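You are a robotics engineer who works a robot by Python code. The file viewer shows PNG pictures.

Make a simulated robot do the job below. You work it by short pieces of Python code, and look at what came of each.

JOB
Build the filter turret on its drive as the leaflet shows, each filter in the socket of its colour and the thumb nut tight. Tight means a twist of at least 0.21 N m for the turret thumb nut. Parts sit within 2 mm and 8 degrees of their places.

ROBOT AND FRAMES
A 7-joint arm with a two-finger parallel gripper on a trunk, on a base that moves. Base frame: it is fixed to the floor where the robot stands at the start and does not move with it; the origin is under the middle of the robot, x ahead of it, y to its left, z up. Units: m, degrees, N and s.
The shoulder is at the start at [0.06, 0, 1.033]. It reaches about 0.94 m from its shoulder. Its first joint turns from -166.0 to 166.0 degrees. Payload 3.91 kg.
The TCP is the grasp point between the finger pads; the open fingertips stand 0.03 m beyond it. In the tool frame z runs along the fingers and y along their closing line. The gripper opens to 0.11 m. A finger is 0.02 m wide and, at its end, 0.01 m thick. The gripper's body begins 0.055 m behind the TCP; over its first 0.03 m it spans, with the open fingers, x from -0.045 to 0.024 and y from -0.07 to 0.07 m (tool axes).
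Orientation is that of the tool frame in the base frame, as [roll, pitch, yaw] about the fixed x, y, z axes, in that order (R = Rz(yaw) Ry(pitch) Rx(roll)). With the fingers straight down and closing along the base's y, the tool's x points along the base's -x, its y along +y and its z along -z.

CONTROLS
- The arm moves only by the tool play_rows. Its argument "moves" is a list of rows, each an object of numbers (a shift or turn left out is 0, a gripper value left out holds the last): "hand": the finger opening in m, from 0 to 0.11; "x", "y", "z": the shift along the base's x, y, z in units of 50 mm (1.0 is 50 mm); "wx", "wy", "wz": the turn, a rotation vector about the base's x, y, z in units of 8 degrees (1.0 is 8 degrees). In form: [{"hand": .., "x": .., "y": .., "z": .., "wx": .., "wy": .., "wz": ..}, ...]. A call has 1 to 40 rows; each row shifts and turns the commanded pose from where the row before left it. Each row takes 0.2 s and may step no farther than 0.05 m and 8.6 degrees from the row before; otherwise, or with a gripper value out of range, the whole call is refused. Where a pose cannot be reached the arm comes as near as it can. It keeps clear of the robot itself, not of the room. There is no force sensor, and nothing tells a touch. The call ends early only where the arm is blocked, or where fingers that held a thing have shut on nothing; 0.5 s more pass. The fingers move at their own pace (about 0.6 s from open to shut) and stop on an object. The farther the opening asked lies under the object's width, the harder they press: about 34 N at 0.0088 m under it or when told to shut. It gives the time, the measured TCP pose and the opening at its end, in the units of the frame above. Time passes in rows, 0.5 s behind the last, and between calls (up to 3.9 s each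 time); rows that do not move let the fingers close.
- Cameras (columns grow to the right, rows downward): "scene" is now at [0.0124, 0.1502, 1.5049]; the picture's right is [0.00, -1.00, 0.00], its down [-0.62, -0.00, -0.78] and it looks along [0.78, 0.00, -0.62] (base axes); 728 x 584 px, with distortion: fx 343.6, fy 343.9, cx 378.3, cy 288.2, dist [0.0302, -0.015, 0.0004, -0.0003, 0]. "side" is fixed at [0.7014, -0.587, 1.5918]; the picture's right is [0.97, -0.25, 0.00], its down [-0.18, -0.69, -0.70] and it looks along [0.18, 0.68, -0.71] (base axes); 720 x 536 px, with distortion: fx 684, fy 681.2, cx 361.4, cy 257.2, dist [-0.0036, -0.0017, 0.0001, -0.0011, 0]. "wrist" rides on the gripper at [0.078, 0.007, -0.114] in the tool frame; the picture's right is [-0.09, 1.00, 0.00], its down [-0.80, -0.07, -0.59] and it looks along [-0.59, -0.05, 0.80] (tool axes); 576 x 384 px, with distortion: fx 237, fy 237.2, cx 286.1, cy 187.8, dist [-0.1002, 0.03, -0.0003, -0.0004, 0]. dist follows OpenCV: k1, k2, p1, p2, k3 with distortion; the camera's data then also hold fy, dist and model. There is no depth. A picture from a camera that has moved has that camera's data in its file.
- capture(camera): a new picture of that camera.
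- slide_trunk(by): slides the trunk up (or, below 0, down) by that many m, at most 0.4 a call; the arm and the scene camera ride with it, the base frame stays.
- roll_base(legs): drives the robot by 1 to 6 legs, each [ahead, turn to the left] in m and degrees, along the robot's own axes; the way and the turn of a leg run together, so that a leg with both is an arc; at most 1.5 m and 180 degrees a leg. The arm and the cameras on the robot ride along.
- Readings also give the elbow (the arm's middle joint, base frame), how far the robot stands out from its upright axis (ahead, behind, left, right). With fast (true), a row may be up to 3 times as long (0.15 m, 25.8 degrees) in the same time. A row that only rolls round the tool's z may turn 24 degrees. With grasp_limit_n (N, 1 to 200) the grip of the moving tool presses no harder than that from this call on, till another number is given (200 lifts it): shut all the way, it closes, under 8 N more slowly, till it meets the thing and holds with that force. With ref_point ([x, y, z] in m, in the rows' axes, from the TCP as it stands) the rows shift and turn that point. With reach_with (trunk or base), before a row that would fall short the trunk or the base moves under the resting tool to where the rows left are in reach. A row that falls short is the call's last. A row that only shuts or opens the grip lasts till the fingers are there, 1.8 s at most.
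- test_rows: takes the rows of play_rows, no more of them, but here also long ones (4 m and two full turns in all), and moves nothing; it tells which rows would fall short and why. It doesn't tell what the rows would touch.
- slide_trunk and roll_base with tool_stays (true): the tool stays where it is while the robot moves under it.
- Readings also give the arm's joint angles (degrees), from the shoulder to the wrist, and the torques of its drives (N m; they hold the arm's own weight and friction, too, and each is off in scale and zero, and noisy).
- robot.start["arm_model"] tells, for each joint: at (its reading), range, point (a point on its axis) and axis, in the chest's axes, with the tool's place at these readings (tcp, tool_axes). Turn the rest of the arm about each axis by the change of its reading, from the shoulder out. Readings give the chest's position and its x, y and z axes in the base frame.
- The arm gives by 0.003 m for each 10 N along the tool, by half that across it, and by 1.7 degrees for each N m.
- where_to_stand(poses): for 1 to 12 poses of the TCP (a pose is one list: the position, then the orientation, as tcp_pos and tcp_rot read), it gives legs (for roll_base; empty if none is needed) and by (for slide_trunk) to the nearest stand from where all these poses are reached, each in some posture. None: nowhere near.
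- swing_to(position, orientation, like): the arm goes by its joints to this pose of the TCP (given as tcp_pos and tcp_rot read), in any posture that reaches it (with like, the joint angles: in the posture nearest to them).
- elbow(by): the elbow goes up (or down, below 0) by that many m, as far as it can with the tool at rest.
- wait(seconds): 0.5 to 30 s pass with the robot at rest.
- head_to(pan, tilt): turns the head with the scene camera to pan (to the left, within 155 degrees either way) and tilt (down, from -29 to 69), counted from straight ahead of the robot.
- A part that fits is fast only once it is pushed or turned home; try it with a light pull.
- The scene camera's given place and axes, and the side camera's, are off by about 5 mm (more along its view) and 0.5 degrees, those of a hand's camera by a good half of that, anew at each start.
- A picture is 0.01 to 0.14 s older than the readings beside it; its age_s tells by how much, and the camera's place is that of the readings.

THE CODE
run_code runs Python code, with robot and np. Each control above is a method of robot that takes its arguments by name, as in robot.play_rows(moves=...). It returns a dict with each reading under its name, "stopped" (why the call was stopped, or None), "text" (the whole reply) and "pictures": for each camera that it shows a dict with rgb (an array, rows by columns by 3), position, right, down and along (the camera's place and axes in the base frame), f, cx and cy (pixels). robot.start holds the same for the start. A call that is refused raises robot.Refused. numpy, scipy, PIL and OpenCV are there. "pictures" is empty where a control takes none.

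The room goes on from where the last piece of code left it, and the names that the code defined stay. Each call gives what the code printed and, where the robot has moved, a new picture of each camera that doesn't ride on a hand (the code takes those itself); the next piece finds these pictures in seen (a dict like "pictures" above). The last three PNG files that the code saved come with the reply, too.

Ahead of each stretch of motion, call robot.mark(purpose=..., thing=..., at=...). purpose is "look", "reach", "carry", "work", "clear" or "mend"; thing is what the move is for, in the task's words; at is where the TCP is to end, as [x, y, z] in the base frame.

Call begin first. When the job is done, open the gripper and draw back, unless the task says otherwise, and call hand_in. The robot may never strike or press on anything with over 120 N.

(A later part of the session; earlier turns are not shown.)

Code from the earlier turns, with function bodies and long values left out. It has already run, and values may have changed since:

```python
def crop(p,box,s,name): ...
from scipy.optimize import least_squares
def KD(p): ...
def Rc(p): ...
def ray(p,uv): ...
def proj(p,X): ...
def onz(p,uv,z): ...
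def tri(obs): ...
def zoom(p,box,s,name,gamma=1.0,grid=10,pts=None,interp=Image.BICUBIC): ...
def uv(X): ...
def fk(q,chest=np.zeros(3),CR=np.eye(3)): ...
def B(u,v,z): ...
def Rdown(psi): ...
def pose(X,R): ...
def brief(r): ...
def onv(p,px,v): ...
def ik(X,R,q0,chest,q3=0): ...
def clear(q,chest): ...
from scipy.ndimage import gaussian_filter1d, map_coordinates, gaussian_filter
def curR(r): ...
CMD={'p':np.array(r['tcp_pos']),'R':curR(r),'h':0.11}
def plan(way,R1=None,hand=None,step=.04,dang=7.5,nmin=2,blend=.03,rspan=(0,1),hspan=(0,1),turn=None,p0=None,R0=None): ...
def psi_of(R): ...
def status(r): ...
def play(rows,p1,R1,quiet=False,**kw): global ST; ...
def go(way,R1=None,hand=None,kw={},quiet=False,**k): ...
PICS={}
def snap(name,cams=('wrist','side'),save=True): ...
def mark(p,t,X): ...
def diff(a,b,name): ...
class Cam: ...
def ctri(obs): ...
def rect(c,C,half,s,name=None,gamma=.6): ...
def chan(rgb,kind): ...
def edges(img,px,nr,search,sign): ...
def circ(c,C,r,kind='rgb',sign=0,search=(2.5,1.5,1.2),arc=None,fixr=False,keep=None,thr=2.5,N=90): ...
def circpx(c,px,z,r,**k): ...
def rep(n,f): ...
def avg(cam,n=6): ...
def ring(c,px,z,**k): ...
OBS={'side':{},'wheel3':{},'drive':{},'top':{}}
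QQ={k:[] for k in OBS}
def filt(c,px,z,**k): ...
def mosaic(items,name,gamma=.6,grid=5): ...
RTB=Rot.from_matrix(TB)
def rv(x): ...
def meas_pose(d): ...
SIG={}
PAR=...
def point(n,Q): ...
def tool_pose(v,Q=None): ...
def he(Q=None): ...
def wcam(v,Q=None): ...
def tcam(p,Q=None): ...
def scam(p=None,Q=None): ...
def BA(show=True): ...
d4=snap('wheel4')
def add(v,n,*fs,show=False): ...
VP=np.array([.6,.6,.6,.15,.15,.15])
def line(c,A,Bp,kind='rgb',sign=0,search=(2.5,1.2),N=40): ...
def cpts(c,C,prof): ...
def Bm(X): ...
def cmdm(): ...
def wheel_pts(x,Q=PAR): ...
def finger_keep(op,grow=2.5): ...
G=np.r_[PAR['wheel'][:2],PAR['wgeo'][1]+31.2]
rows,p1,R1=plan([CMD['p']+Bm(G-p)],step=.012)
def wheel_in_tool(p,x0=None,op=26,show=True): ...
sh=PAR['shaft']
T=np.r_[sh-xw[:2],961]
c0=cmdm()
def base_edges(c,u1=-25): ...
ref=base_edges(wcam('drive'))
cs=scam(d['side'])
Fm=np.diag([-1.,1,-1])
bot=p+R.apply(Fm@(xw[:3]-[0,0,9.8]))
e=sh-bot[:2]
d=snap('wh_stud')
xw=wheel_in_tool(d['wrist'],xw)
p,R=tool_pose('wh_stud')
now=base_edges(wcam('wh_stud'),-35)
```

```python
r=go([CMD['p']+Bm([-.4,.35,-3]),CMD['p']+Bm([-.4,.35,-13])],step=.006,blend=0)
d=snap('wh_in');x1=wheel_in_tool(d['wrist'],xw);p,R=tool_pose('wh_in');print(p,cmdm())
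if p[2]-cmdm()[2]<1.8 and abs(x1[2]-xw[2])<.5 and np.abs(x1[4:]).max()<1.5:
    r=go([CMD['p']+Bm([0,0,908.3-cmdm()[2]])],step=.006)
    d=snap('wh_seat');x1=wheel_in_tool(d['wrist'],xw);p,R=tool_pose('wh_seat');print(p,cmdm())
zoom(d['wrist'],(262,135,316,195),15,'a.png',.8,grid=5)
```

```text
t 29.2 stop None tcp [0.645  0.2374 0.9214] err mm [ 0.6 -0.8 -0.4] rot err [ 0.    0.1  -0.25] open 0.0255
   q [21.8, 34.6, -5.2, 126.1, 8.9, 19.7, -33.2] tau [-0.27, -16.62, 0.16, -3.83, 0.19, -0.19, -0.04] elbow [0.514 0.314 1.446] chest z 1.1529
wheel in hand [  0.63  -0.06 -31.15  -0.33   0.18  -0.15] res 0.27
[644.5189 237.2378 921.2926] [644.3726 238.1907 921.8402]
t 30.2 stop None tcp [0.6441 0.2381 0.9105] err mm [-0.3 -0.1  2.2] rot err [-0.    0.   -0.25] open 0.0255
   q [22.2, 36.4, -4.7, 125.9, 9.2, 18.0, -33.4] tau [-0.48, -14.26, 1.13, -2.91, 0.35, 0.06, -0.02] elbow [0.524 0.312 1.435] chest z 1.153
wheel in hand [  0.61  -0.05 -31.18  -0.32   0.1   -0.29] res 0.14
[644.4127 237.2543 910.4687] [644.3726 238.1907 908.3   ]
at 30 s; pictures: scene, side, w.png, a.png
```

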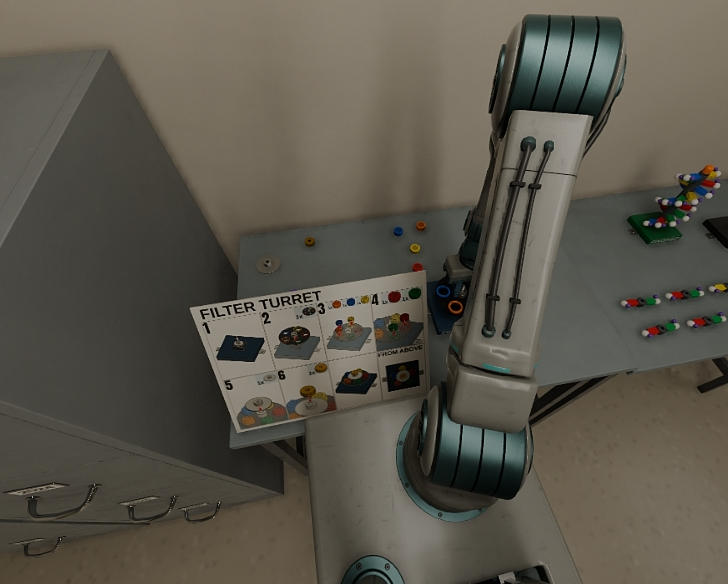

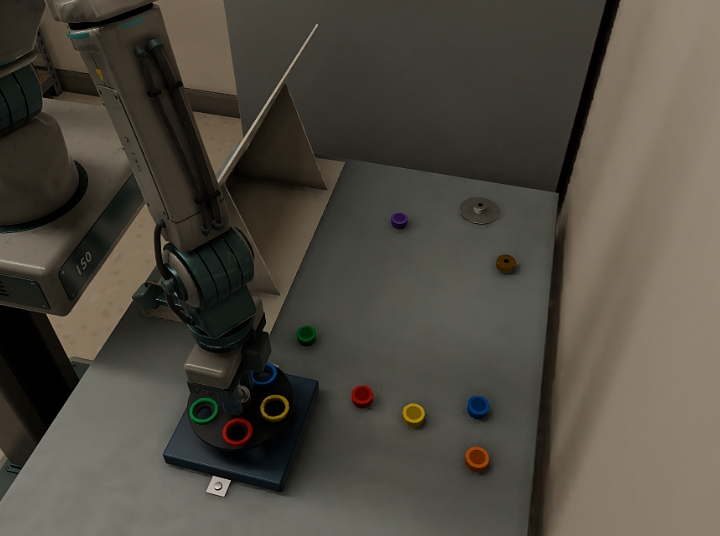

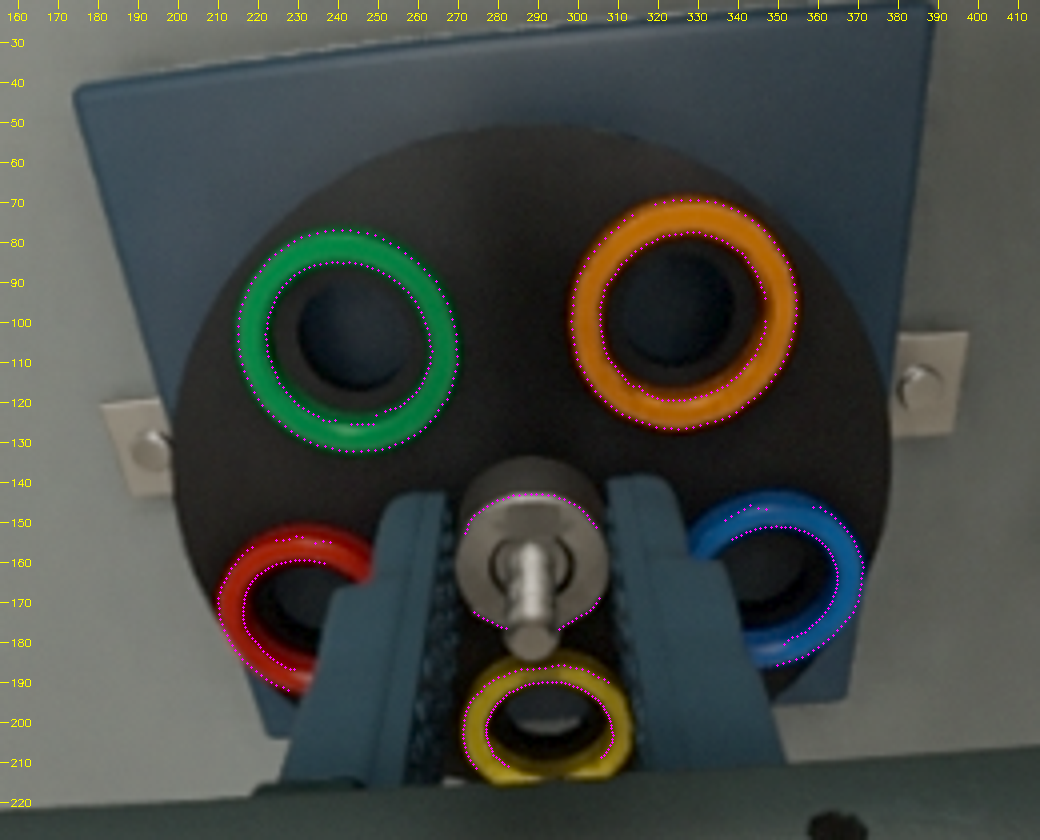

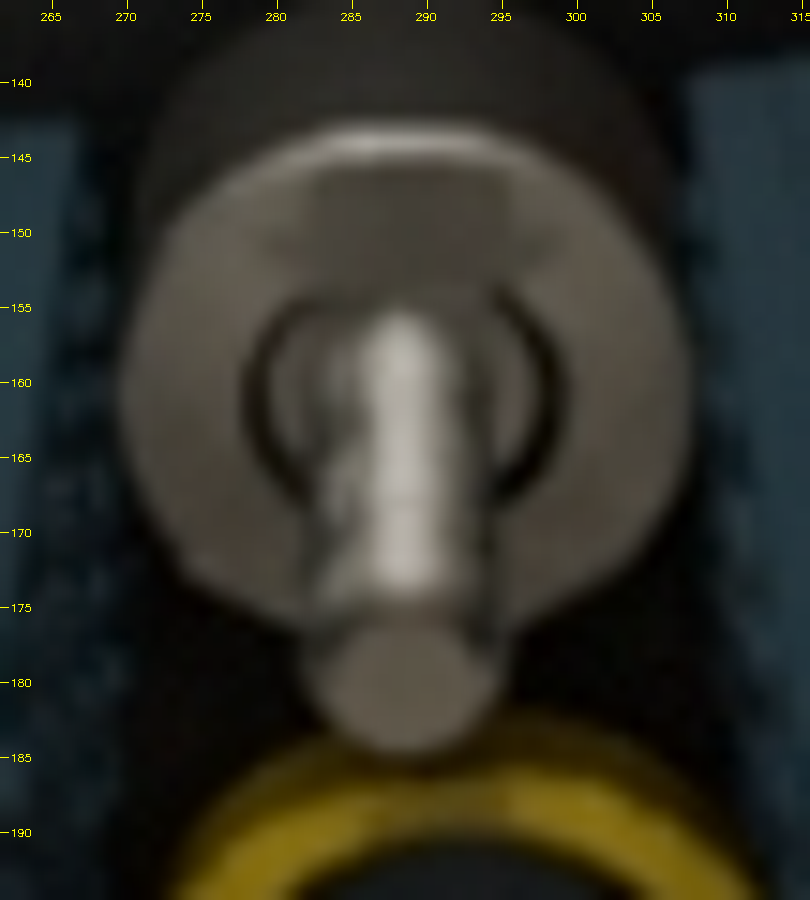

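```python
PAR['mount']=np.array([645,237.1,-.6,879.3])
def add_mount(v,names,op,hub=True,keep2=None):
    c=wcam(v);k1=finger_keep(op);kp=k1 if keep2 is None else (lambda q:k1(q)&keep2(q))
    for n in names:
        X=point('m'+n,PAR)
        try:
            fs=[circ(c,X,17.08,kind='sat',sign=-1,keep=kp,fixr=True),circ(c,X,12.52,kind='sat',sign=1,keep=kp,fixr=True)]
            if min(f['n'] for f in fs)>35 and max(f['rms'] for f in fs)<.45: add(v,'m'+n,*fs)
        except Exception as e: print('no',n)
add_mount('wh_seat','ybogr',26)
c=wcam('wh_seat');add('wh_seat','mhub',circ(c,point('mhub',PAR),12.9,kind='lum',sign=-1,keep=finger_keep(26),fixr=True))
OBS['wh_seat']['tip']=np.array([288.5,180.3]);SIG['wh_seat','tip']=.35
cw=wcam('wheel4')
for n in ('fb','fy'):
    for z in (824,826): f=circ(cw,np.r_[PAR[n],z],14,kind='sat',sign=-1,arc=[(180,70)],fixr=True);print(n,z,f['C'][:2]-PAR[n],f['rms'])
def away_and_reach(X,psi,thing,op=.04,up=45,z_tr=None,via=None,op0=.036,last='filter wheel'):
    c0=cmdm();mark('clear',last,Bm(c0+[0,0,up]))
    rows,p1,R1=plan([Bm(c0+[0,0,up])],step=.025)
    play([{'z':.03,'hand':op0}]+[{}]+plan([Bm(c0+[0,0,up])],p0=CMD['p']+[0,0,.0015],step=.025)[0],p1,R1,quiet=True)
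    mark('reach',thing,Bm(X))
    return go([Bm(x) for x in via]+[Bm(X+[0,0,22]),Bm(X)],Rdown(psi),op,blend=.05)
G=np.r_[PAR['fo'],PAR['zf'][0]+24]
print(robot.test_rows(moves=plan([Bm(G)])[0])['text'])
r=away_and_reach(G+[0,0,16],0,'orange filter',via=[[740,243,960]])
d=snap('fo_hov')
```

```text
fb 824 [0.4518 1.3136] 0.348222041017894
fb 826 [0.1599 2.9516] 0.32292758845696645
fy 824 [-0.2142  1.561 ] 0.37669371909367116
fy 826 [0.0703 3.5097] 0.3810328947855443
every row is in reach
t 34.3 stop None tcp [0.9348 0.2575 0.8738] err mm [-0.2  1.   0. ] rot err [ 0.1 -0.1 -0.1] open 0.0405
   q [10.2, 68.4, -7.8, 59.3, 9.2, 52.9, -17.6] tau [0.31, -26.05, -0.87, -6.28, 0.11, -0.06, -0.07] elbow [0.646 0.344 1.257] chest z 1.1545
at 34 s; pictures: scene, side, w.png
```

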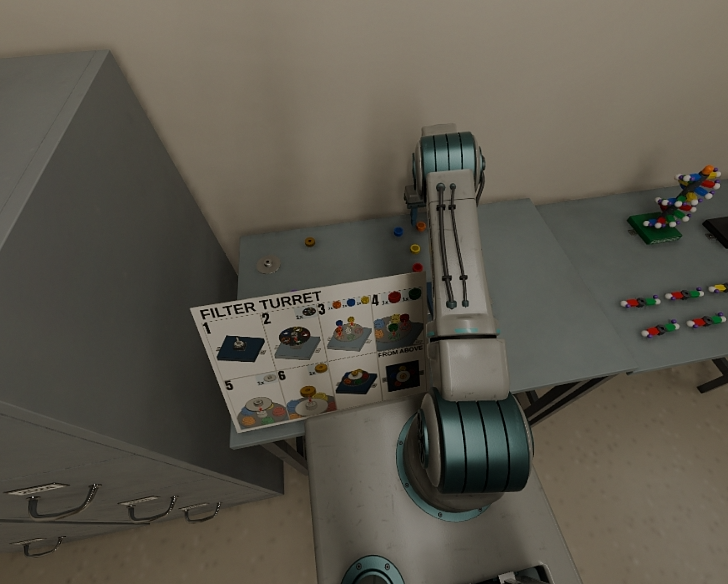

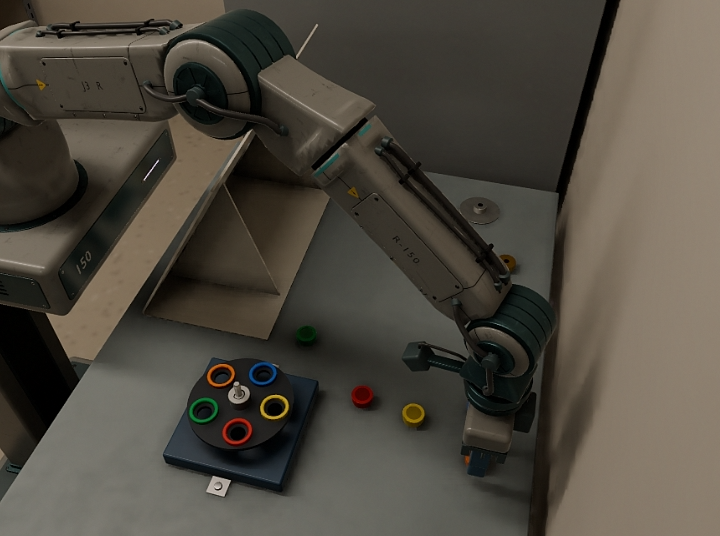

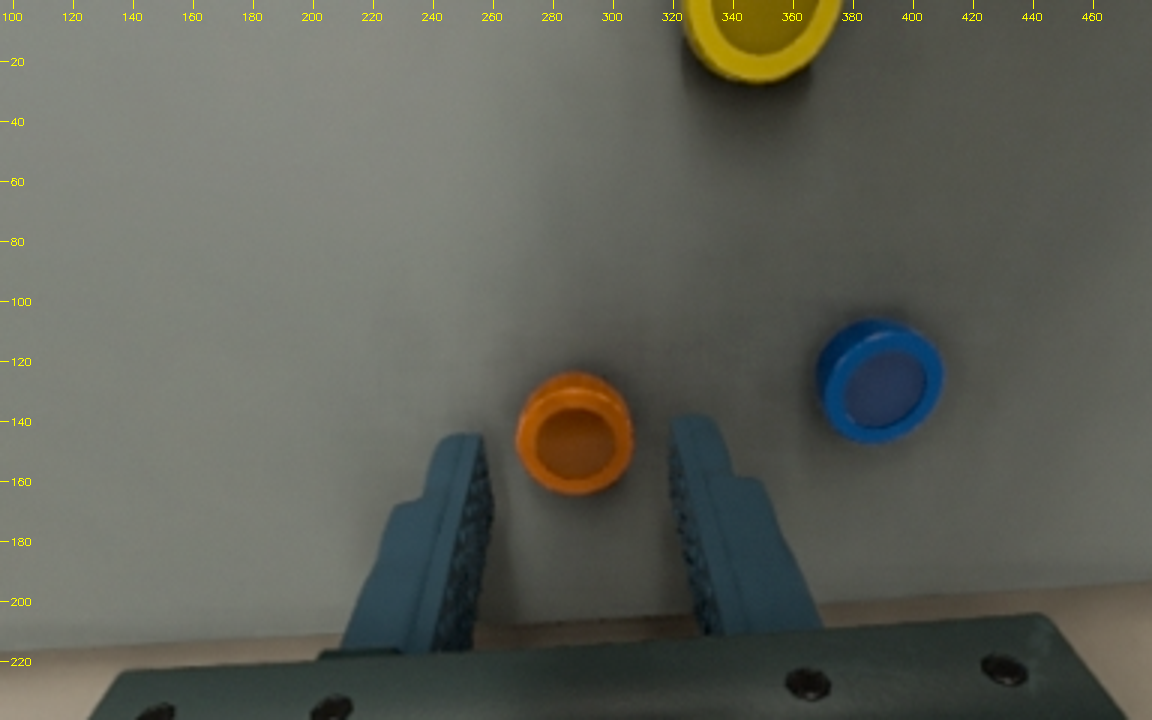

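```python
cs=scam(d['side'])
for n in 'ybogr':
    X=point('m'+n,PAR);add('side','m'+n,circ(cs,X,17.4,kind='sat',sign=-1),circ(cs,X,12.6,kind='sat',sign=1))
c=wcam('fo_hov')
for n in ('fo','fb'):
    X=point(n,PAR);a=circ(c,X,14,kind='sat',sign=-1,arc=[(0,95)]);b=circ(c,X,9.8,search=(2,1.2,1));add('fo_hov',n,a,b,show=True)
    for z in (823,825,827): f=circ(c,np.r_[a['C'][:2],z],14,kind='sat',sign=-1,arc=[(180,70)],fixr=True);print(n,z,f['C'][:2]-a['C'][:2],f['rms'])
BA(['he','mount','shaft','ztip','zf','fo','fb','v_fo_hov','v_wh_seat','side'])
c=wcam('fo_hov');cw=wcam('wheel4');cs=scam(d4['side']);prof=[(14,833.5),(14,823.8),(11.5,819.3)]
mosaic([(c.p,(262,115,314,170),10),(c.p,(362,98,414,153),10),(cw.p,(445,98,497,150),10)],'a.png',.7)
mosaic([(c.p,(262,115,314,170),10,cpts(c,PAR['fo'],prof)),(cs.p,(400,398,426,430),18,cpts(cs,PAR['fy'],prof)),(cw.p,(445,98,497,150),10,cpts(cw,PAR['fb'],prof))],'b.png',.7)
```

```text
fo_hov fo [934.85 256.99 833.76] r 13.87 rms 0.11 n 47 [287.43 147.51]
fo_hov fo [935.15 256.87 833.76] r 9.74 rms 0.10 n 90 [287.31 147.91]
fo 823 [0.7239 0.0839] 0.3949145196786553
fo 825 [-0.2956 -0.5312] 0.23113679160805076
fo 827 [-1.2144 -0.6736] 0.15548536668116952
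fo_hov fb [926.69 330.03 833.76] r 13.88 rms 0.07 n 47 [390.36 129.43]
fo_hov fb [927.1  330.28 833.76] r 9.81 rms 0.11 n 90 [390.62 129.96]
fb 823 [0.6158 0.163 ] 0.3684014412675695
fb 825 [-0.0655 -0.5967] 0.3859135096982805
fb 827 [-0.7186 -1.41  ] 0.35667504562178015
cost 13.02063692472009
he [ 0.34 -1.39 -0.78  0.12 -0.12 -0.04] +- [0.4  0.36 0.6  0.11 0.12 0.09]
side [-2.24  3.37 -4.27 -0.02 -0.25 -0.38] +- [2.26 1.81 2.11 0.14 0.13 0.1 ]
shaft [644.98 237.12] +- [0.43 0.39]
ztip [911.69] +- [0.74]
zf [833.67] +- [0.68]
fb [926.93 329.86] +- [0.41 0.42]
fo [934.97 256.65] +- [0.45 0.43]
mount [645.07 237.19  -0.77 879.53] +- [0.42 0.4  0.13 0.72]
v_wh_seat [ 0.11 -0.01  0.14 -0.04  0.05  0.01] +- [0.43 0.39 0.48 0.14 0.14 0.12]
v_fo_hov [ 0.   -0.26 -0.08 -0.01  0.   -0.02] +- [0.44 0.43 0.5  0.14 0.15 0.13]
side {'wg': (0.1, 0.0), 'wo': (-0.1, 0.1), 'wb': (0.1, 0.0), 'wr': (0.1, -0.0), 'wy': (-0.0, 0.0), 'whub': (-0.1, -0.0), 'fl': (0.0, 0.0), 'tip': (-0.0, -0.0), 'fb': (-0.0, -0.0), 'fo': (0.0, -0.0), 'fy': (-0.0, 0.0), 'fr': (-0.1, 0.0), 'fg': (0.0, -0.0), 'st1': (-0.1, 0.1), 'bolt': (-0.0, 0.0), 'my': (-0.1, -0.0), 'mb': (0.1, -0.0), 'mo': (-0.0, 0.0), 'mg': (0.0, -0.0), 'mr': (0.0, 0.0)}
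wh_seat {'my': (-0.0, -0.2), 'mb': (-0.1, 0.1), 'mo': (0.1, -0.1), 'mg': (-0.1, 0.1), 'mr': (-0.0, 0.0), 'mhub': (0.1, 0.0), 'tip': (0.1, 0.1)}
fo_hov {'fo': (-0.0, -0.0), 'fb': (-0.0, 0.0)}
at 34 s; pictures: a.png, b.png
```

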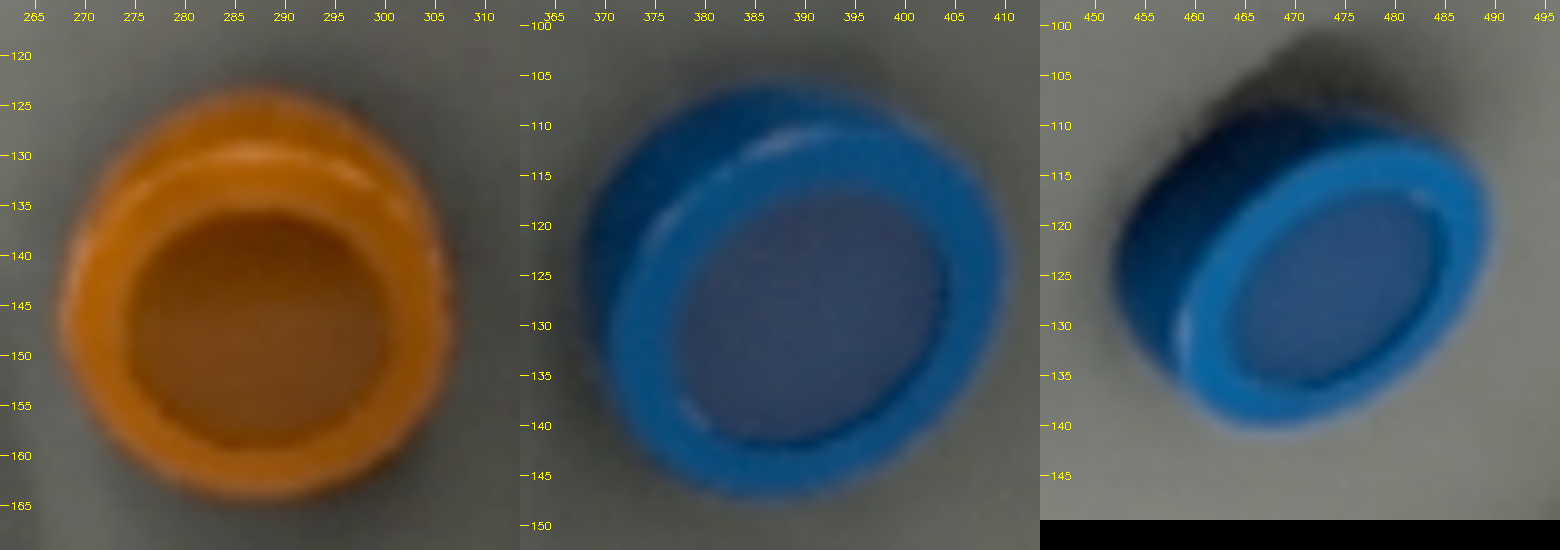

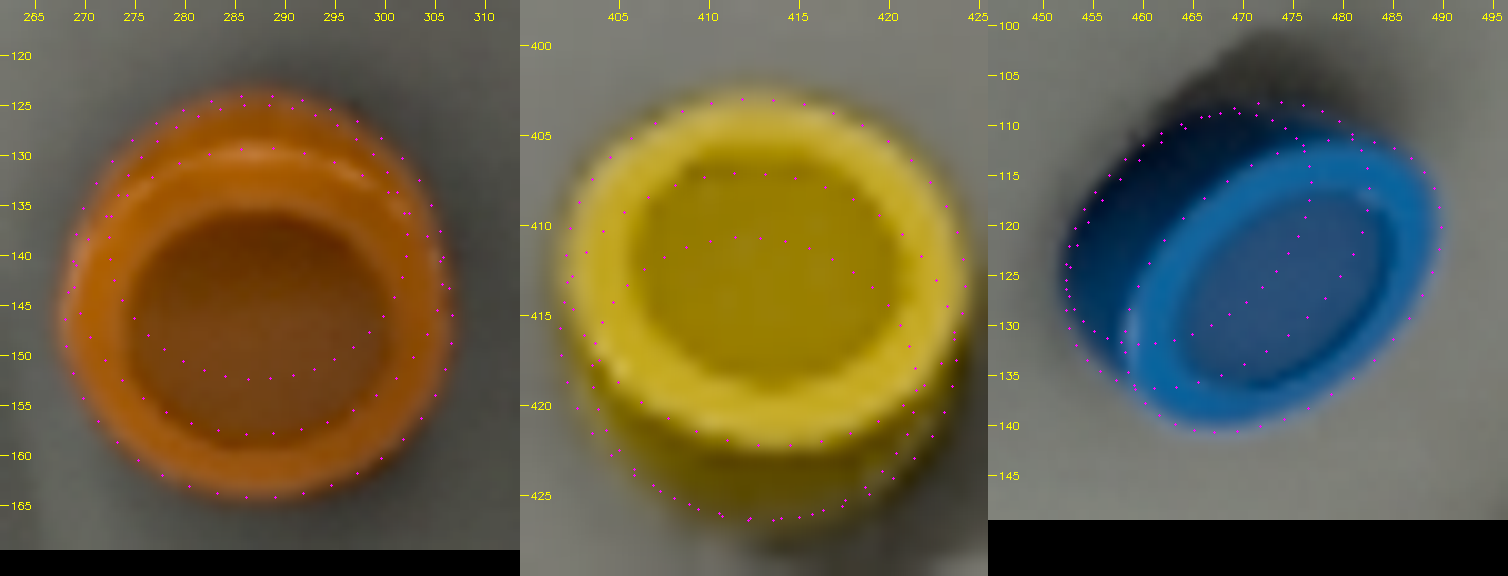

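```python
def hcam(p):
    c=tcam(p);return Cam(p,Fm@c.o,Fm@c.R)
def filt_in_hand(p,zh,show=True):
    c=hcam(p);kp=finger_keep(28,1.5)
    a=circ(c,[0,0,zh],13.9,kind='sat',sign=-1,arc=[(0,70)],keep=kp,fixr=True);b=circ(c,[0,0,zh],9.8,search=(2,1.2,1))
    if show: rep('rim',a);rep('glass',b)
    return a,b
def pick_filter(n,v):
    p,R=tool_pose(v);G=np.r_[PAR[n],PAR['zf'][0]+24.6];print('to go',G-p);assert np.abs((G-p)[:2]).max()<4.5
    rows,p1,R1=plan([CMD['p']+Bm(G-p)],step=.012)
    r=play(rows+[{},{'hand':.016}],p1,R1)
    d=snap(n+'_grip',save=False);p,R=tool_pose(n+'_grip');zh=.5*(PAR['zf'][0]-p[2]-24.6);print('zh',PAR['zf'][0]-p[2])
    a,b=filt_in_hand(d['wrist'],zh);assert .025<r['opening']<.030
    return np.r_[(a['C']+b['C'])[:2]/2,zh],b['C']
def over_socket(n,hnd,psi,via):
    S=point('m'+n[1],PAR);T=S+[0,0,14.6+6]-rv([0,0,psi]).apply(hnd);c0=cmdm()
    mark('carry',NAME[n],Bm(T-[0,0,13]))
    r=go([Bm(c0+[0,0,70])]+[Bm(x) for x in via]+[Bm([T[0],T[1],via[-1][2]]),Bm(T)],Rdown(psi),blend=.04)
    return snap(n+'_over')
NAME=dict(fo='orange filter',fb='blue filter',fy='yellow filter',fr='red filter',fg='green filter')
hnd,gl0=pick_filter('fo','fo_hov');print(hnd)
d=over_socket('fo',hnd,0,[[760,262,968]])
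a,b=filt_in_hand(d['wrist'],hnd[2])
```

```text
to go [ -0.0667  -0.6286 -14.9289]
t 35.6 stop None tcp [0.9333 0.258  0.8591] err mm [-1.6  2.2  0.3] rot err [ 0.1 -0.1 -0.1] open 0.0262
   q [10.4, 69.8, -7.6, 58.9, 9.2, 51.8, -17.7] tau [0.37, -26.3, -1.05, -6.33, 0.04, 0.03, -0.02] elbow [0.648 0.34  1.25 ] chest z 1.1545
zh -24.465726470844515
rim [  0.93   0.09 -24.53] r 13.90 rms 0.09 n 31 [288.69 159.14]
glass [  1.12  -0.06 -24.53] r 9.84 rms 0.09 n 90 [288.48 159.4 ]
[  1.0251   0.0147 -24.5329]
t 38.7 stop None tcp [0.6058 0.2642 0.924 ] err mm [-3.   0.7 -0.7] rot err [ 0.1 -0.1 -0.1] open 0.0262
   q [21.2, 31.5, -4.2, 134.3, 9.1, 14.4, -32.6] tau [0.71, -14.12, -0.15, -2.45, 0.12, -0.09, -0.01] elbow [0.5   0.324 1.458] chest z 1.1545
rim [  1.2   -0.06 -24.53] r 13.90 rms 0.07 n 31 [288.49 159.5 ]
glass [  1.13  -0.11 -24.53] r 9.82 rms 0.10 n 90 [288.42 159.41]
at 39 s; pictures: scene, side, w.png
```

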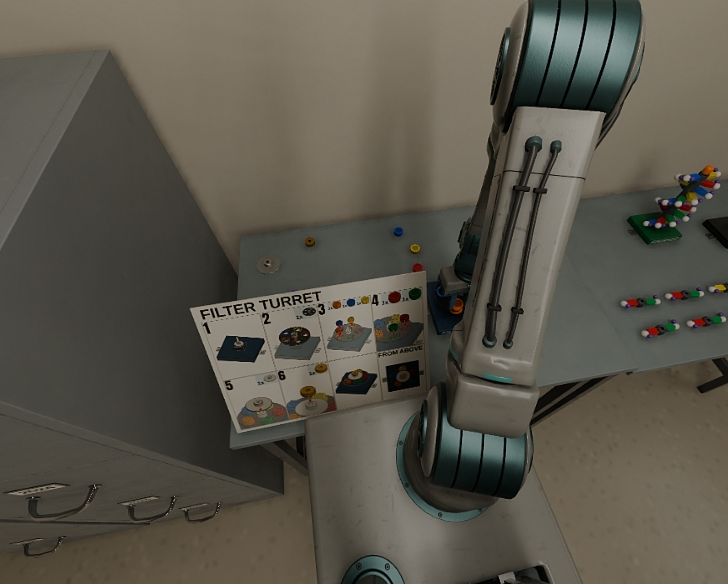

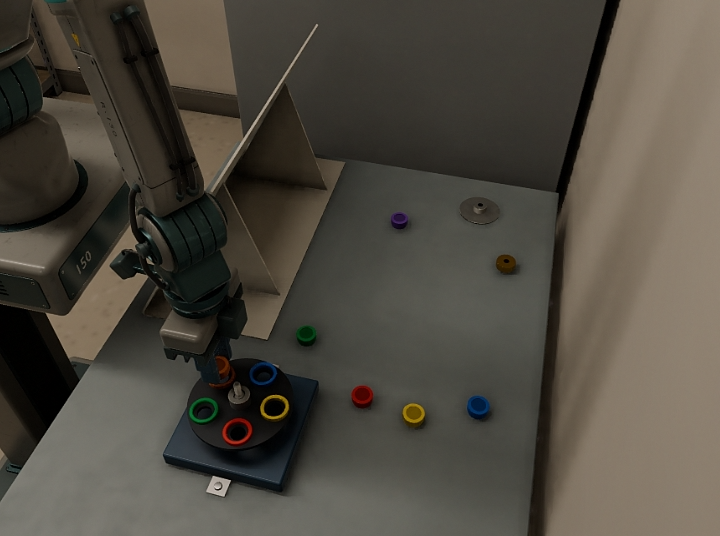

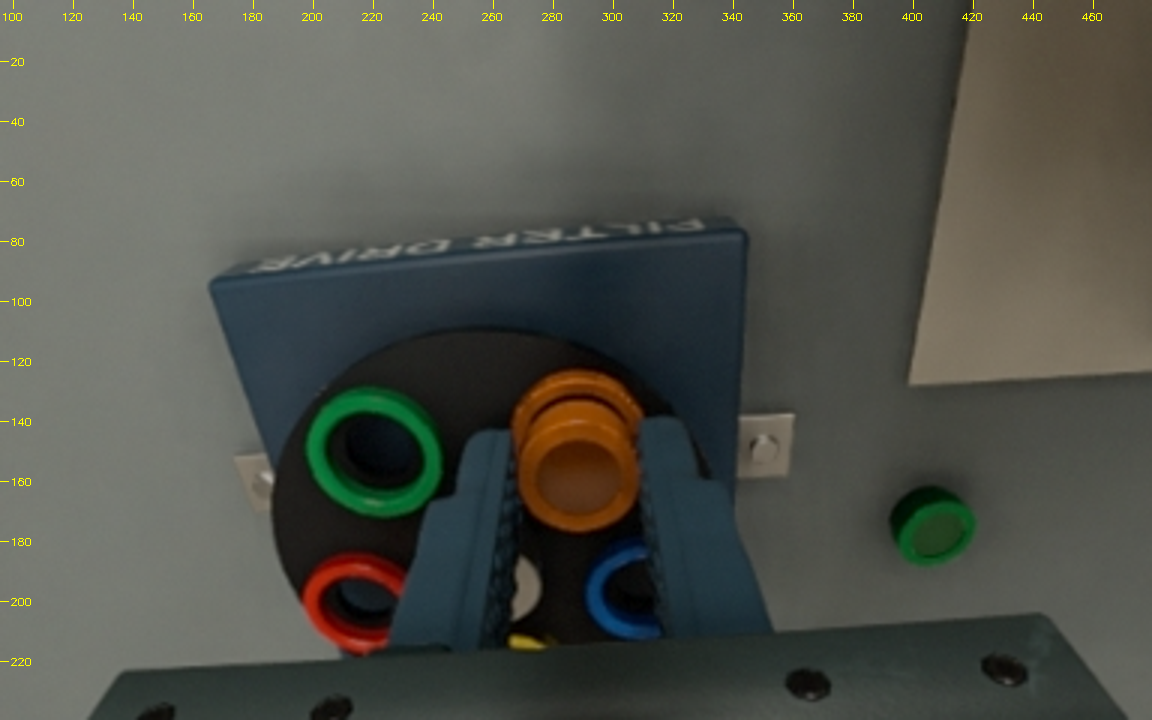

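```python
def locate(v,extra=()):
    """pose of the tool in this picture from the known points, the rest held"""
    ns=list(OBS.get(v,{}));Q=dict(PAR)
    def f(x):
        Q['v_'+v]=x;c=wcam(v,Q)
        return np.r_[((c.proj([point(n,Q) for n in ns])-[OBS[v][n] for n in ns])/np.array([SIG.get((v,n),.25) for n in ns])[:,None]).ravel(),x/VP]
    s=least_squares(f,np.zeros(6),loss='soft_l1',f_scale=2);PAR['v_'+v]=s.x;print(v,ns,s.x.round(2),'res',np.abs(s.fun[:-6]).max().round(1))
    return tool_pose(v)
def socket_err(n,v,hnd,free,save=True):
    OBS[v]={};QQ[v]=[];PAR.pop('v_'+v,None)
    kf=lambda q:(np.hypot(q[:,0]-288.5,(q[:,1]-154.5)*.9)>23.5)
    add_mount(v,free,27,keep2=kf);c=wcam(v);S=point('m'+n[1],PAR)
    try:
        f=circ(c,S,17.08,kind='sat',sign=-1,arc=[(180,70)],keep=finger_keep(27,2),fixr=True);rep('own ring',f);add(v,'m'+n[1],f);SIG[v,'m'+n[1]]=.5
    except Exception as e: print(e)
    p,R=locate(v);bot=p+R.apply(Fm@(hnd-[0,0,14.4]));print('socket',S.round(2),'filter foot',bot.round(2),'err',(bot-S).round(2),'tcp-cmd',(p-cmdm()).round(2))
    if save: zoom(c.p,(176,50,400,230),5,'w.png',.7,pts=np.vstack(QQ[v]))
    return bot-S
e=socket_err('fo','fo_over',hnd,'gr b'.replace(' ',''))
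```

```text
own ring [606.71 264.72 879.53] r 17.08 rms 0.22 n 30 [288.9 145.4]
fo_over ['mg', 'mr', 'mo'] [ 1.4  -0.82  0.52 -0.02 -0.05 -0.05] res 3.6
socket [609.83 263.52 879.53] filter foot [608.92 263.46 884.68] err [-0.92 -0.07  5.16] tcp-cmd [-0.95 -0.12 -1.04]
at 39 s; pictures: w.png
```

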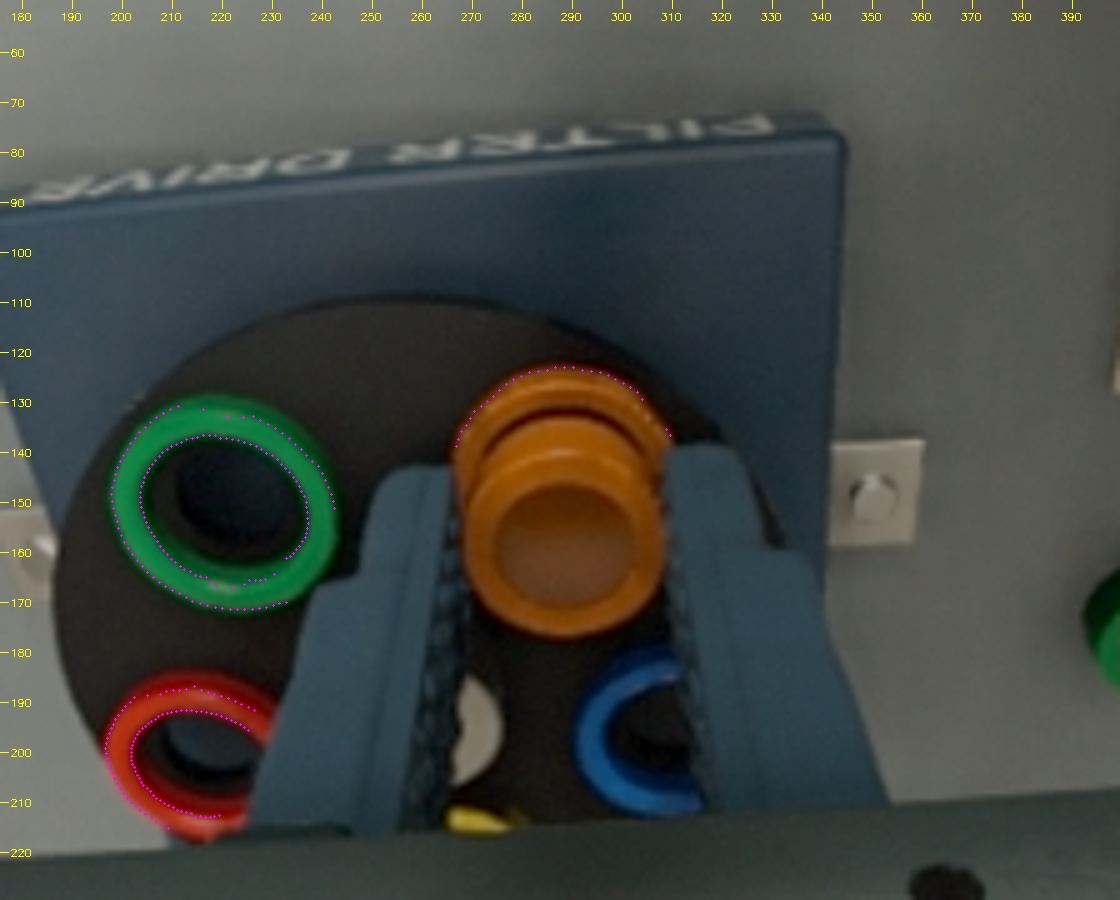

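```python
def arcs_for(free,seated=(),loose=(),hub=True):
    A=[];M=PAR['mount']
    for n in free:
        X=point('m'+n,PAR);A+=[('ro',X,0,75,'sat',-1),('ri',X,180,75,'sat',1)]
    A.append(('pl',np.r_[M[:2],M[3]],180,70,'rgb',0))
    if hub: A.append(('hub',point('mhub',PAR),0,180,'lum',-1))
    for n in loose:
        X=point(n,PAR);A+=[('frim',X,0,85,'sat',-1),('gl',X,0,180,'rgb',0)]
    for n in seated:
        X=PAR['seat_'+n];A+=[('gl',X,0,180,'rgb',0)]
    return A
GEO=dict(ro=[17.1,0],ri=[12.5,0],pl=[64.05,-9.6],hub=[12.9,0],frim=[13.9,0],gl=[9.8,.3])
def collect(c,A,keep,s):
    out=[]
    for g,C,mid,half,kind,sign in A:
        r,dz=GEO[g];Cc=C+[0,0,dz];a=np.arctan2(*(Cc-c.o)[[1,0]])+np.radians(mid+np.linspace(-half,half,max(8,int(np.radians(2*half)*r/1.3))))
        e=np.c_[np.cos(a),np.sin(a),0*a];tg=np.c_[-np.sin(a),np.cos(a),0*a]
        px=c.proj(Cc+r*e);tt=c.proj(Cc+r*e+.01*tg)-px;nr=np.c_[tt[:,1],-tt[:,0]];nr/=np.linalg.norm(nr,axis=1)[:,None]
        nr*=np.sign(((c.proj(Cc+(r+.01)*e)-px)*nr).sum(1))[:,None]
        m=(px[:,0]>3)&(px[:,1]>3)&(px[:,0]<572)&(px[:,1]<380)&keep(px)
        if m.sum()<5: continue
        q,w=edges(chan(c.p['rgb'],kind),px[m],nr[m],s,sign);q=q[w>3]
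        if len(q)>4: out.append((g,C,q,c.n(q)))
    return out
def arc_res(c,E,G=None):
    G=GEO if G is None else G;o=[]
    for g,C,q,n in E:
        d=n@c.R.T;X=c.o+d*((C[2]+G[g][1]-c.o[2])/d[:,2])[:,None];o.append(np.hypot(*(X-C)[:,:2].T)-G[g][0])
    return o
EE={}
def locate2(v,A,keep,save=True):
    Q=dict(PAR);x=np.zeros(6)
    for s in (3,2,1.3):
        Q['v_'+v]=x;E=collect(wcam(v,Q),A,keep,s)
        def f(x):
            Q['v_'+v]=x;e=np.concatenate(arc_res(wcam(v,Q),E))/.25
            return np.r_[np.sign(e)*np.sqrt(np.log1p(e*e))*.6,x/[1,1,1,.1,.1,.1]]
        x=least_squares(f,x).x
    PAR['v_'+v]=x;EE[v]=E;c=wcam(v)
    print(v,x.round(2),[(e[0],len(r_),round(float(np.median(r_)),2),round(float(np.median(np.abs(r_))),2)) for e,r_ in zip(E,arc_res(c,E))])
    if save: zoom(c.p,(156,20,436,230),4,'w.png',.7,pts=np.vstack([e[2] for e in E]))
    return tool_pose(v)
k27=finger_keep(27,2);kfilt=lambda q:k27(q)&(np.hypot(q[:,0]-288.5,(q[:,1]-154.5)*.9)>23)
print(PAR['v_wh_seat']);locate2('wh_seat',arcs_for('ybogr',loose=['fg']),finger_keep(26),False)
p,R=locate2('fo_over',arcs_for('grb',loose=['fg']),kfilt);OBS['fo_over']={}
S=point('mo',PAR);bot=p+R.apply(Fm@(hnd-[0,0,14.4]));print(bot-S,p-cmdm())
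```

```text
[ 0.1066 -0.0103  0.1397 -0.0381  0.0494  0.015 ]
wh_seat [-0.18 -0.12  0.41  0.01  0.01 -0.03] [('ri', 25, 0.05, 0.08), ('ro', 20, 0.12, 0.12), ('ri', 15, 0.25, 0.25), ('ro', 34, 0.1, 0.1), ('ri', 25, 0.4, 0.4), ('ro', 34, 0.02, 0.06), ('ri', 25, 0.44, 0.44), ('ro', 17, 0.05, 0.1), ('ri', 12, 0.28, 0.28), ('pl', 112, -0.14, 0.26), ('hub', 32, 0.21, 0.24), ('frim', 31, -0.26, 0.26), ('gl', 46, -0.01, 0.22)]
fo_over [ 1.04 -0.7   0.92 -0.02  0.01  0.03] [('ro', 31, 0.16, 0.16), ('ri', 25, 0.23, 0.23), ('ro', 16, -0.04, 0.08), ('ri', 17, 0.11, 0.11), ('ro', 10, 0.19, 0.19), ('ri', 13, 0.38, 0.38), ('pl', 91, -0.02, 0.09), ('hub', 15, 0.05, 0.05), ('frim', 31, -0.26, 0.26), ('gl', 45, -0.09, 0.36)]
[-1.312   0.048   5.5601] [-1.3081  0.0003 -0.6398]
at 39 s; pictures: w.png
```

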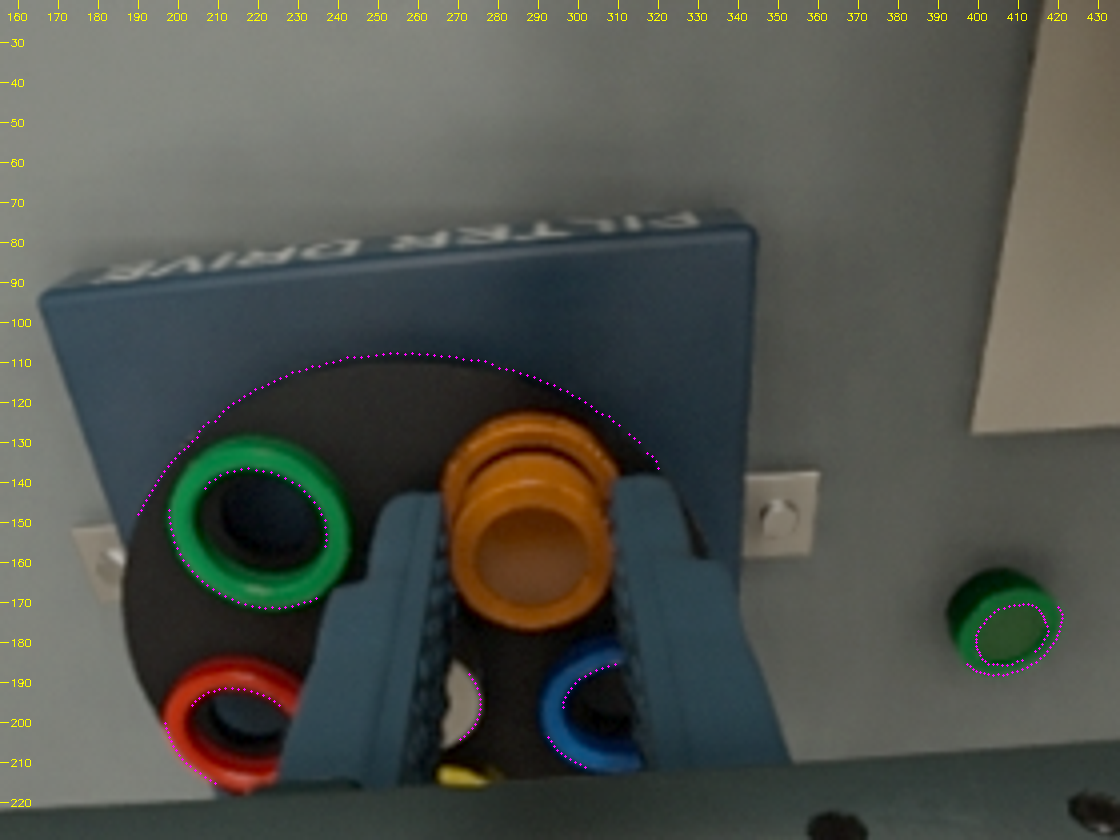

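```python
GEO['ri'][0]=12.75;GEO['ro'][0]=17.18
def check(n,v,free,loose,hnd,seated=()):
    d=snap(v,save=False);p,R=locate2(v,arcs_for(free,loose=loose,seated=seated),kfilt)
    a,b=filt_in_hand(d['wrist'],hnd[2],False);S=point('m'+n[1],PAR);top=p+R.apply(Fm@hnd)
    print('top-socket',(top-S).round(2),'tcp-cmd',(p-cmdm()).round(2),'glass in hand',b['C'].round(2),round(b['r'],2));return top-S,p-cmdm(),b['C']
r=go([CMD['p']+Bm([1.3,0,-2.5]),CMD['p']+Bm([1.3,0,-10])],step=.005,blend=0)
e,lag,g=check('fo','fo_in','grb',['fg'],hnd)
if lag[2]<1.2 and np.abs(g-gl0).max()<.4:
    r=go([CMD['p']+Bm([0,0,-5])],step=.004)
    e,lag,g=check('fo','fo_seat','grb',['fg'],hnd)
```

```text
t 39.7 stop None tcp [0.6091 0.2634 0.9146] err mm [-1.  -0.1 -0.1] rot err [ 0.1 -0.1 -0.1] open 0.0262
   q [21.5, 33.1, -3.8, 133.8, 9.3, 13.4, -32.7] tau [0.37, -15.2, -0.24, -2.76, 0.06, -0.06, 0.01] elbow [0.509 0.322 1.452] chest z 1.1545
fo_in [ 0.08  0.28  0.04 -0.03  0.01 -0.08] [('ro', 31, 0.1, 0.1), ('ri', 25, -0.05, 0.12), ('ro', 10, -0.34, 0.34), ('ri', 17, -0.08, 0.11), ('ri', 12, 0.22, 0.22), ('pl', 86, 0.03, 0.14), ('hub', 16, 0.0, 0.08), ('frim', 31, -0.25, 0.25), ('gl', 47, 0.01, 0.33)]
top-socket [ 0.74 -0.35 10.69] tcp-cmd [-0.57 -0.39  0.09] glass in hand [  1.11  -0.11 -24.53] 9.82
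t 40.5 stop None tcp [0.6091 0.2647 0.912 ] err mm [-1.1  1.2  2.3] rot err [ 0.2 -0.2  0. ] open 0.0262
   q [21.9, 33.7, -3.4, 133.6, 9.4, 13.0, -32.9] tau [0.54, -12.39, -1.14, -3.43, -0.06, -0.76, 0.04] elbow [0.511 0.32  1.453] chest z 1.1547
fo_seat [-0.03 -0.95 -0.23  0.09  0.07  0.09] [('ro', 32, 0.05, 0.09), ('ri', 25, 0.46, 0.46), ('ri', 18, -0.81, 0.81), ('ri', 12, 0.15, 0.15), ('pl', 80, 0.05, 0.15), ('hub', 15, 0.13, 0.13), ('frim', 31, -0.35, 0.35), ('gl', 46, -0.01, 0.3)]
top-socket [ 1.18 -0.36  7.89] tcp-cmd [-0.15 -0.46  2.29] glass in hand [  1.12  -0.08 -24.53] 9.84
at 41 s; pictures: scene, side, w.png
```

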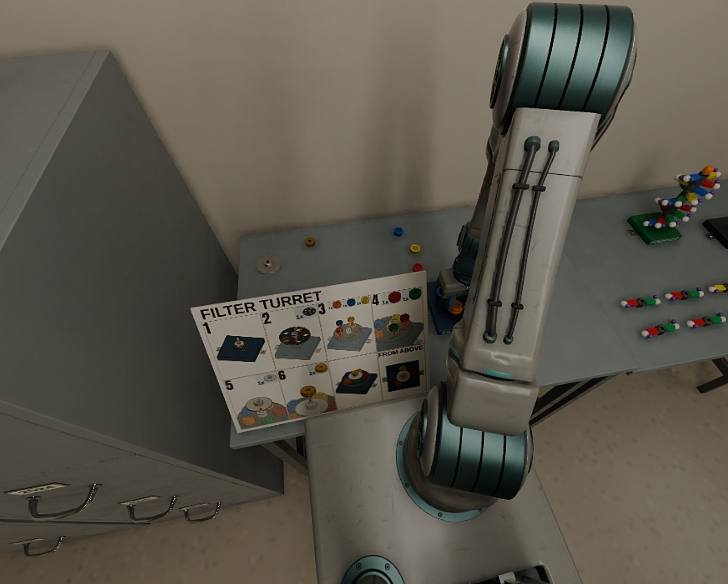

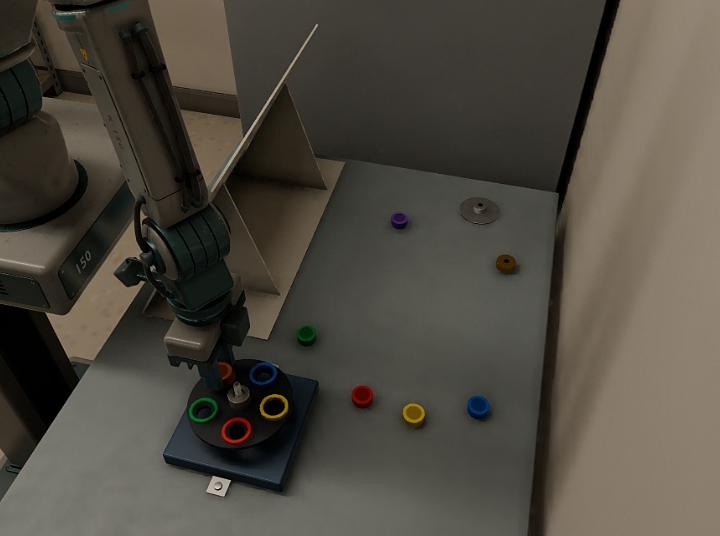

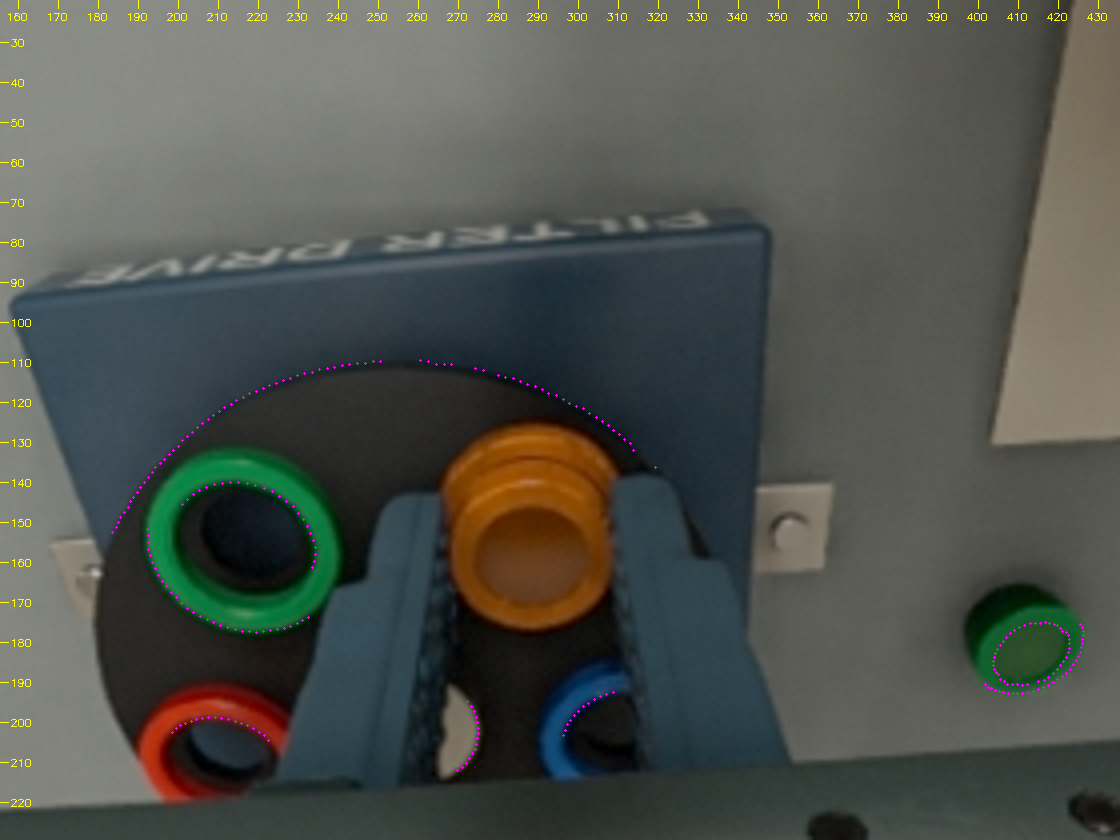

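```python
cw=wcam('wheel4');cs=scam(d4['side'])
for c,n in ((cw,'b'),(cw,'o'),(cw,'r'),(cs,'b'),(cs,'o'),(cs,'y')):
    X=point('w'+n,PAR);a0=np.arctan2(*(X-c.o)[[1,0]]);zs=np.arange(816,828,.5);a=a0+np.radians(np.linspace(-30,30,13))
    pr=[map_coordinates(chan(c.p['rgb'],'lum')[...,0],c.proj(np.c_[X[0]+9*np.cos(a),X[1]+9*np.sin(a),z+0*a]).T[::-1],order=3).mean() for z in zs]
    print(n,np.round(pr).astype(int))
print(zs)
mosaic([(PICS['fo_in']['wrist'],(258,118,320,185),9),(PICS['fo_seat']['wrist'],(258,118,320,185),9)],'a.png',.8)
```

```text
b [51 51 50 47 42 35 26 17  9  4  1  0  0  1  3  5  8 10 11 12 12 12 12 12]
o [47 47 46 44 39 32 24 16  9  4  2  1  2  3  5  8 10 12 14 15 15 15 15 14]
r [39 37 35 32 28 24 19 15 10  7  5  4  5  7  9 12 14 16 18 19 20 20 20 21]
b [49 48 44 39 32 25 17 10  5  2  0 -1 -1  0  1  3  4  6  7  8  8  8  7  7]
o [38 38 36 33 28 21 14  8  3  0 -1 -1  0  1  1  2  2  2  2  2  2  3  3  5]
y [46 47 46 43 38 30 21 12  5  0 -3 -3 -1  1  3  5  7  8  8  8  7  7  7  9]
[816.  816.5 817.  817.5 818.  818.5 819.  819.5 820.  820.5 821.  821.5 822.  822.5 823.  823.5 824.  824.5 825.  825.5 826.  826.5 827.  827.5]
at 41 s; pictures: a.png
```

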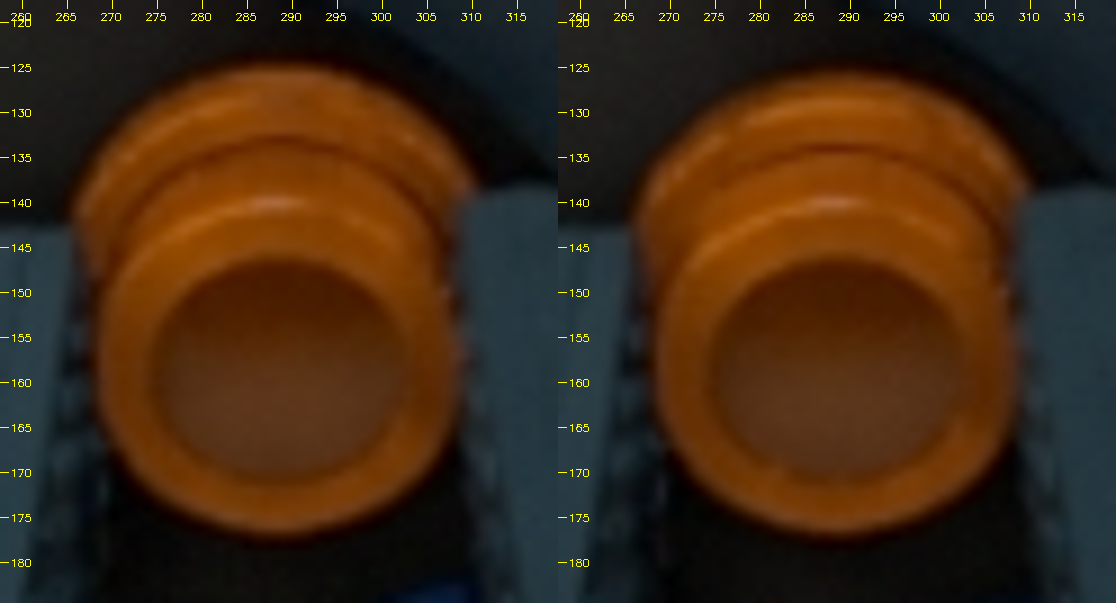

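```python
def hover_fit(n,others=()):
    v=n+'_hov';d=snap(v);c=wcam(v);OBS[v]={}
    cs=scam(d['side']);old=PAR[n].copy()
    for m in (n,)+tuple(others):
        X=point(m,PAR);a=circ(c,X,13.9,kind='sat',sign=-1,arc=[(0,95)],search=(3.5,2,1.2));b=circ(c,a['C'],9.8,search=(1.5,1.2,1));add(v,m,a,b,show=True)
        assert a['rms']<.3 and abs(a['r']-13.9)<.4 and a['n']>35,'filter not where expected'
    locate(v);return v
G=np.r_[PAR['fb'],PAR['zf'][0]+24.6]
r=away_and_reach(G+[0,0,14],20,'blue filter',via=[[740,290,958]],up=42,last='orange filter')
v=hover_fit('fb')
hnd,gl0=pick_filter('fb',v);print(hnd)
zoom(PICS[v]['side'],(180,350,300,460),8,'a.png',.7)
```

```text
t 44.6 stop None tcp [0.9238 0.3289 0.8717] err mm [-3.2 -1.  -0.6] rot err [-0.01  0.32  0.3 ] open 0.0403
   q [6.4, 64.8, -2.9, 66.8, 3.5, 48.8, -29.4] tau [0.49, -25.52, -0.71, -6.07, 0.05, -0.04, -0.03] elbow [0.643 0.371 1.282] chest z 1.1534
fb_hov fb [925.95 329.04 833.67] r 13.82 rms 0.07 n 47 [289.18 150.56]
fb_hov fb [926.32 329.03 833.67] r 9.75 rms 0.15 n 88 [289.03 151.01]
fb_hov ['fb'] [ 0.55  0.69  0.35  0.03 -0.02  0.  ] res 0.4
to go [  1.4183   1.0886 -13.5167]
t 46.1 stop None tcp [0.9272 0.3316 0.8576] err mm [-1.2  0.6 -1.2] rot err [-0.01  0.32  0.1 ] open 0.0263
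   q [6.2, 66.6, -2.9, 65.5, 3.5, 48.2, -29.1] tau [0.45, -25.01, -0.43, -6.22, 0.07, 0.02, -0.03] elbow [0.644 0.372 1.268] chest z 1.1534
zh -23.444724100019926
rim [ -2.22   0.06 -24.02] r 13.90 rms 0.16 n 32 [288.27 155.39]
glass [ -1.62   0.02 -24.02] r 9.76 rms 0.13 n 80 [288.28 156.19]
[ -1.9194   0.0396 -24.0224]
at 46 s; pictures: scene, side, w.png, a.png
```

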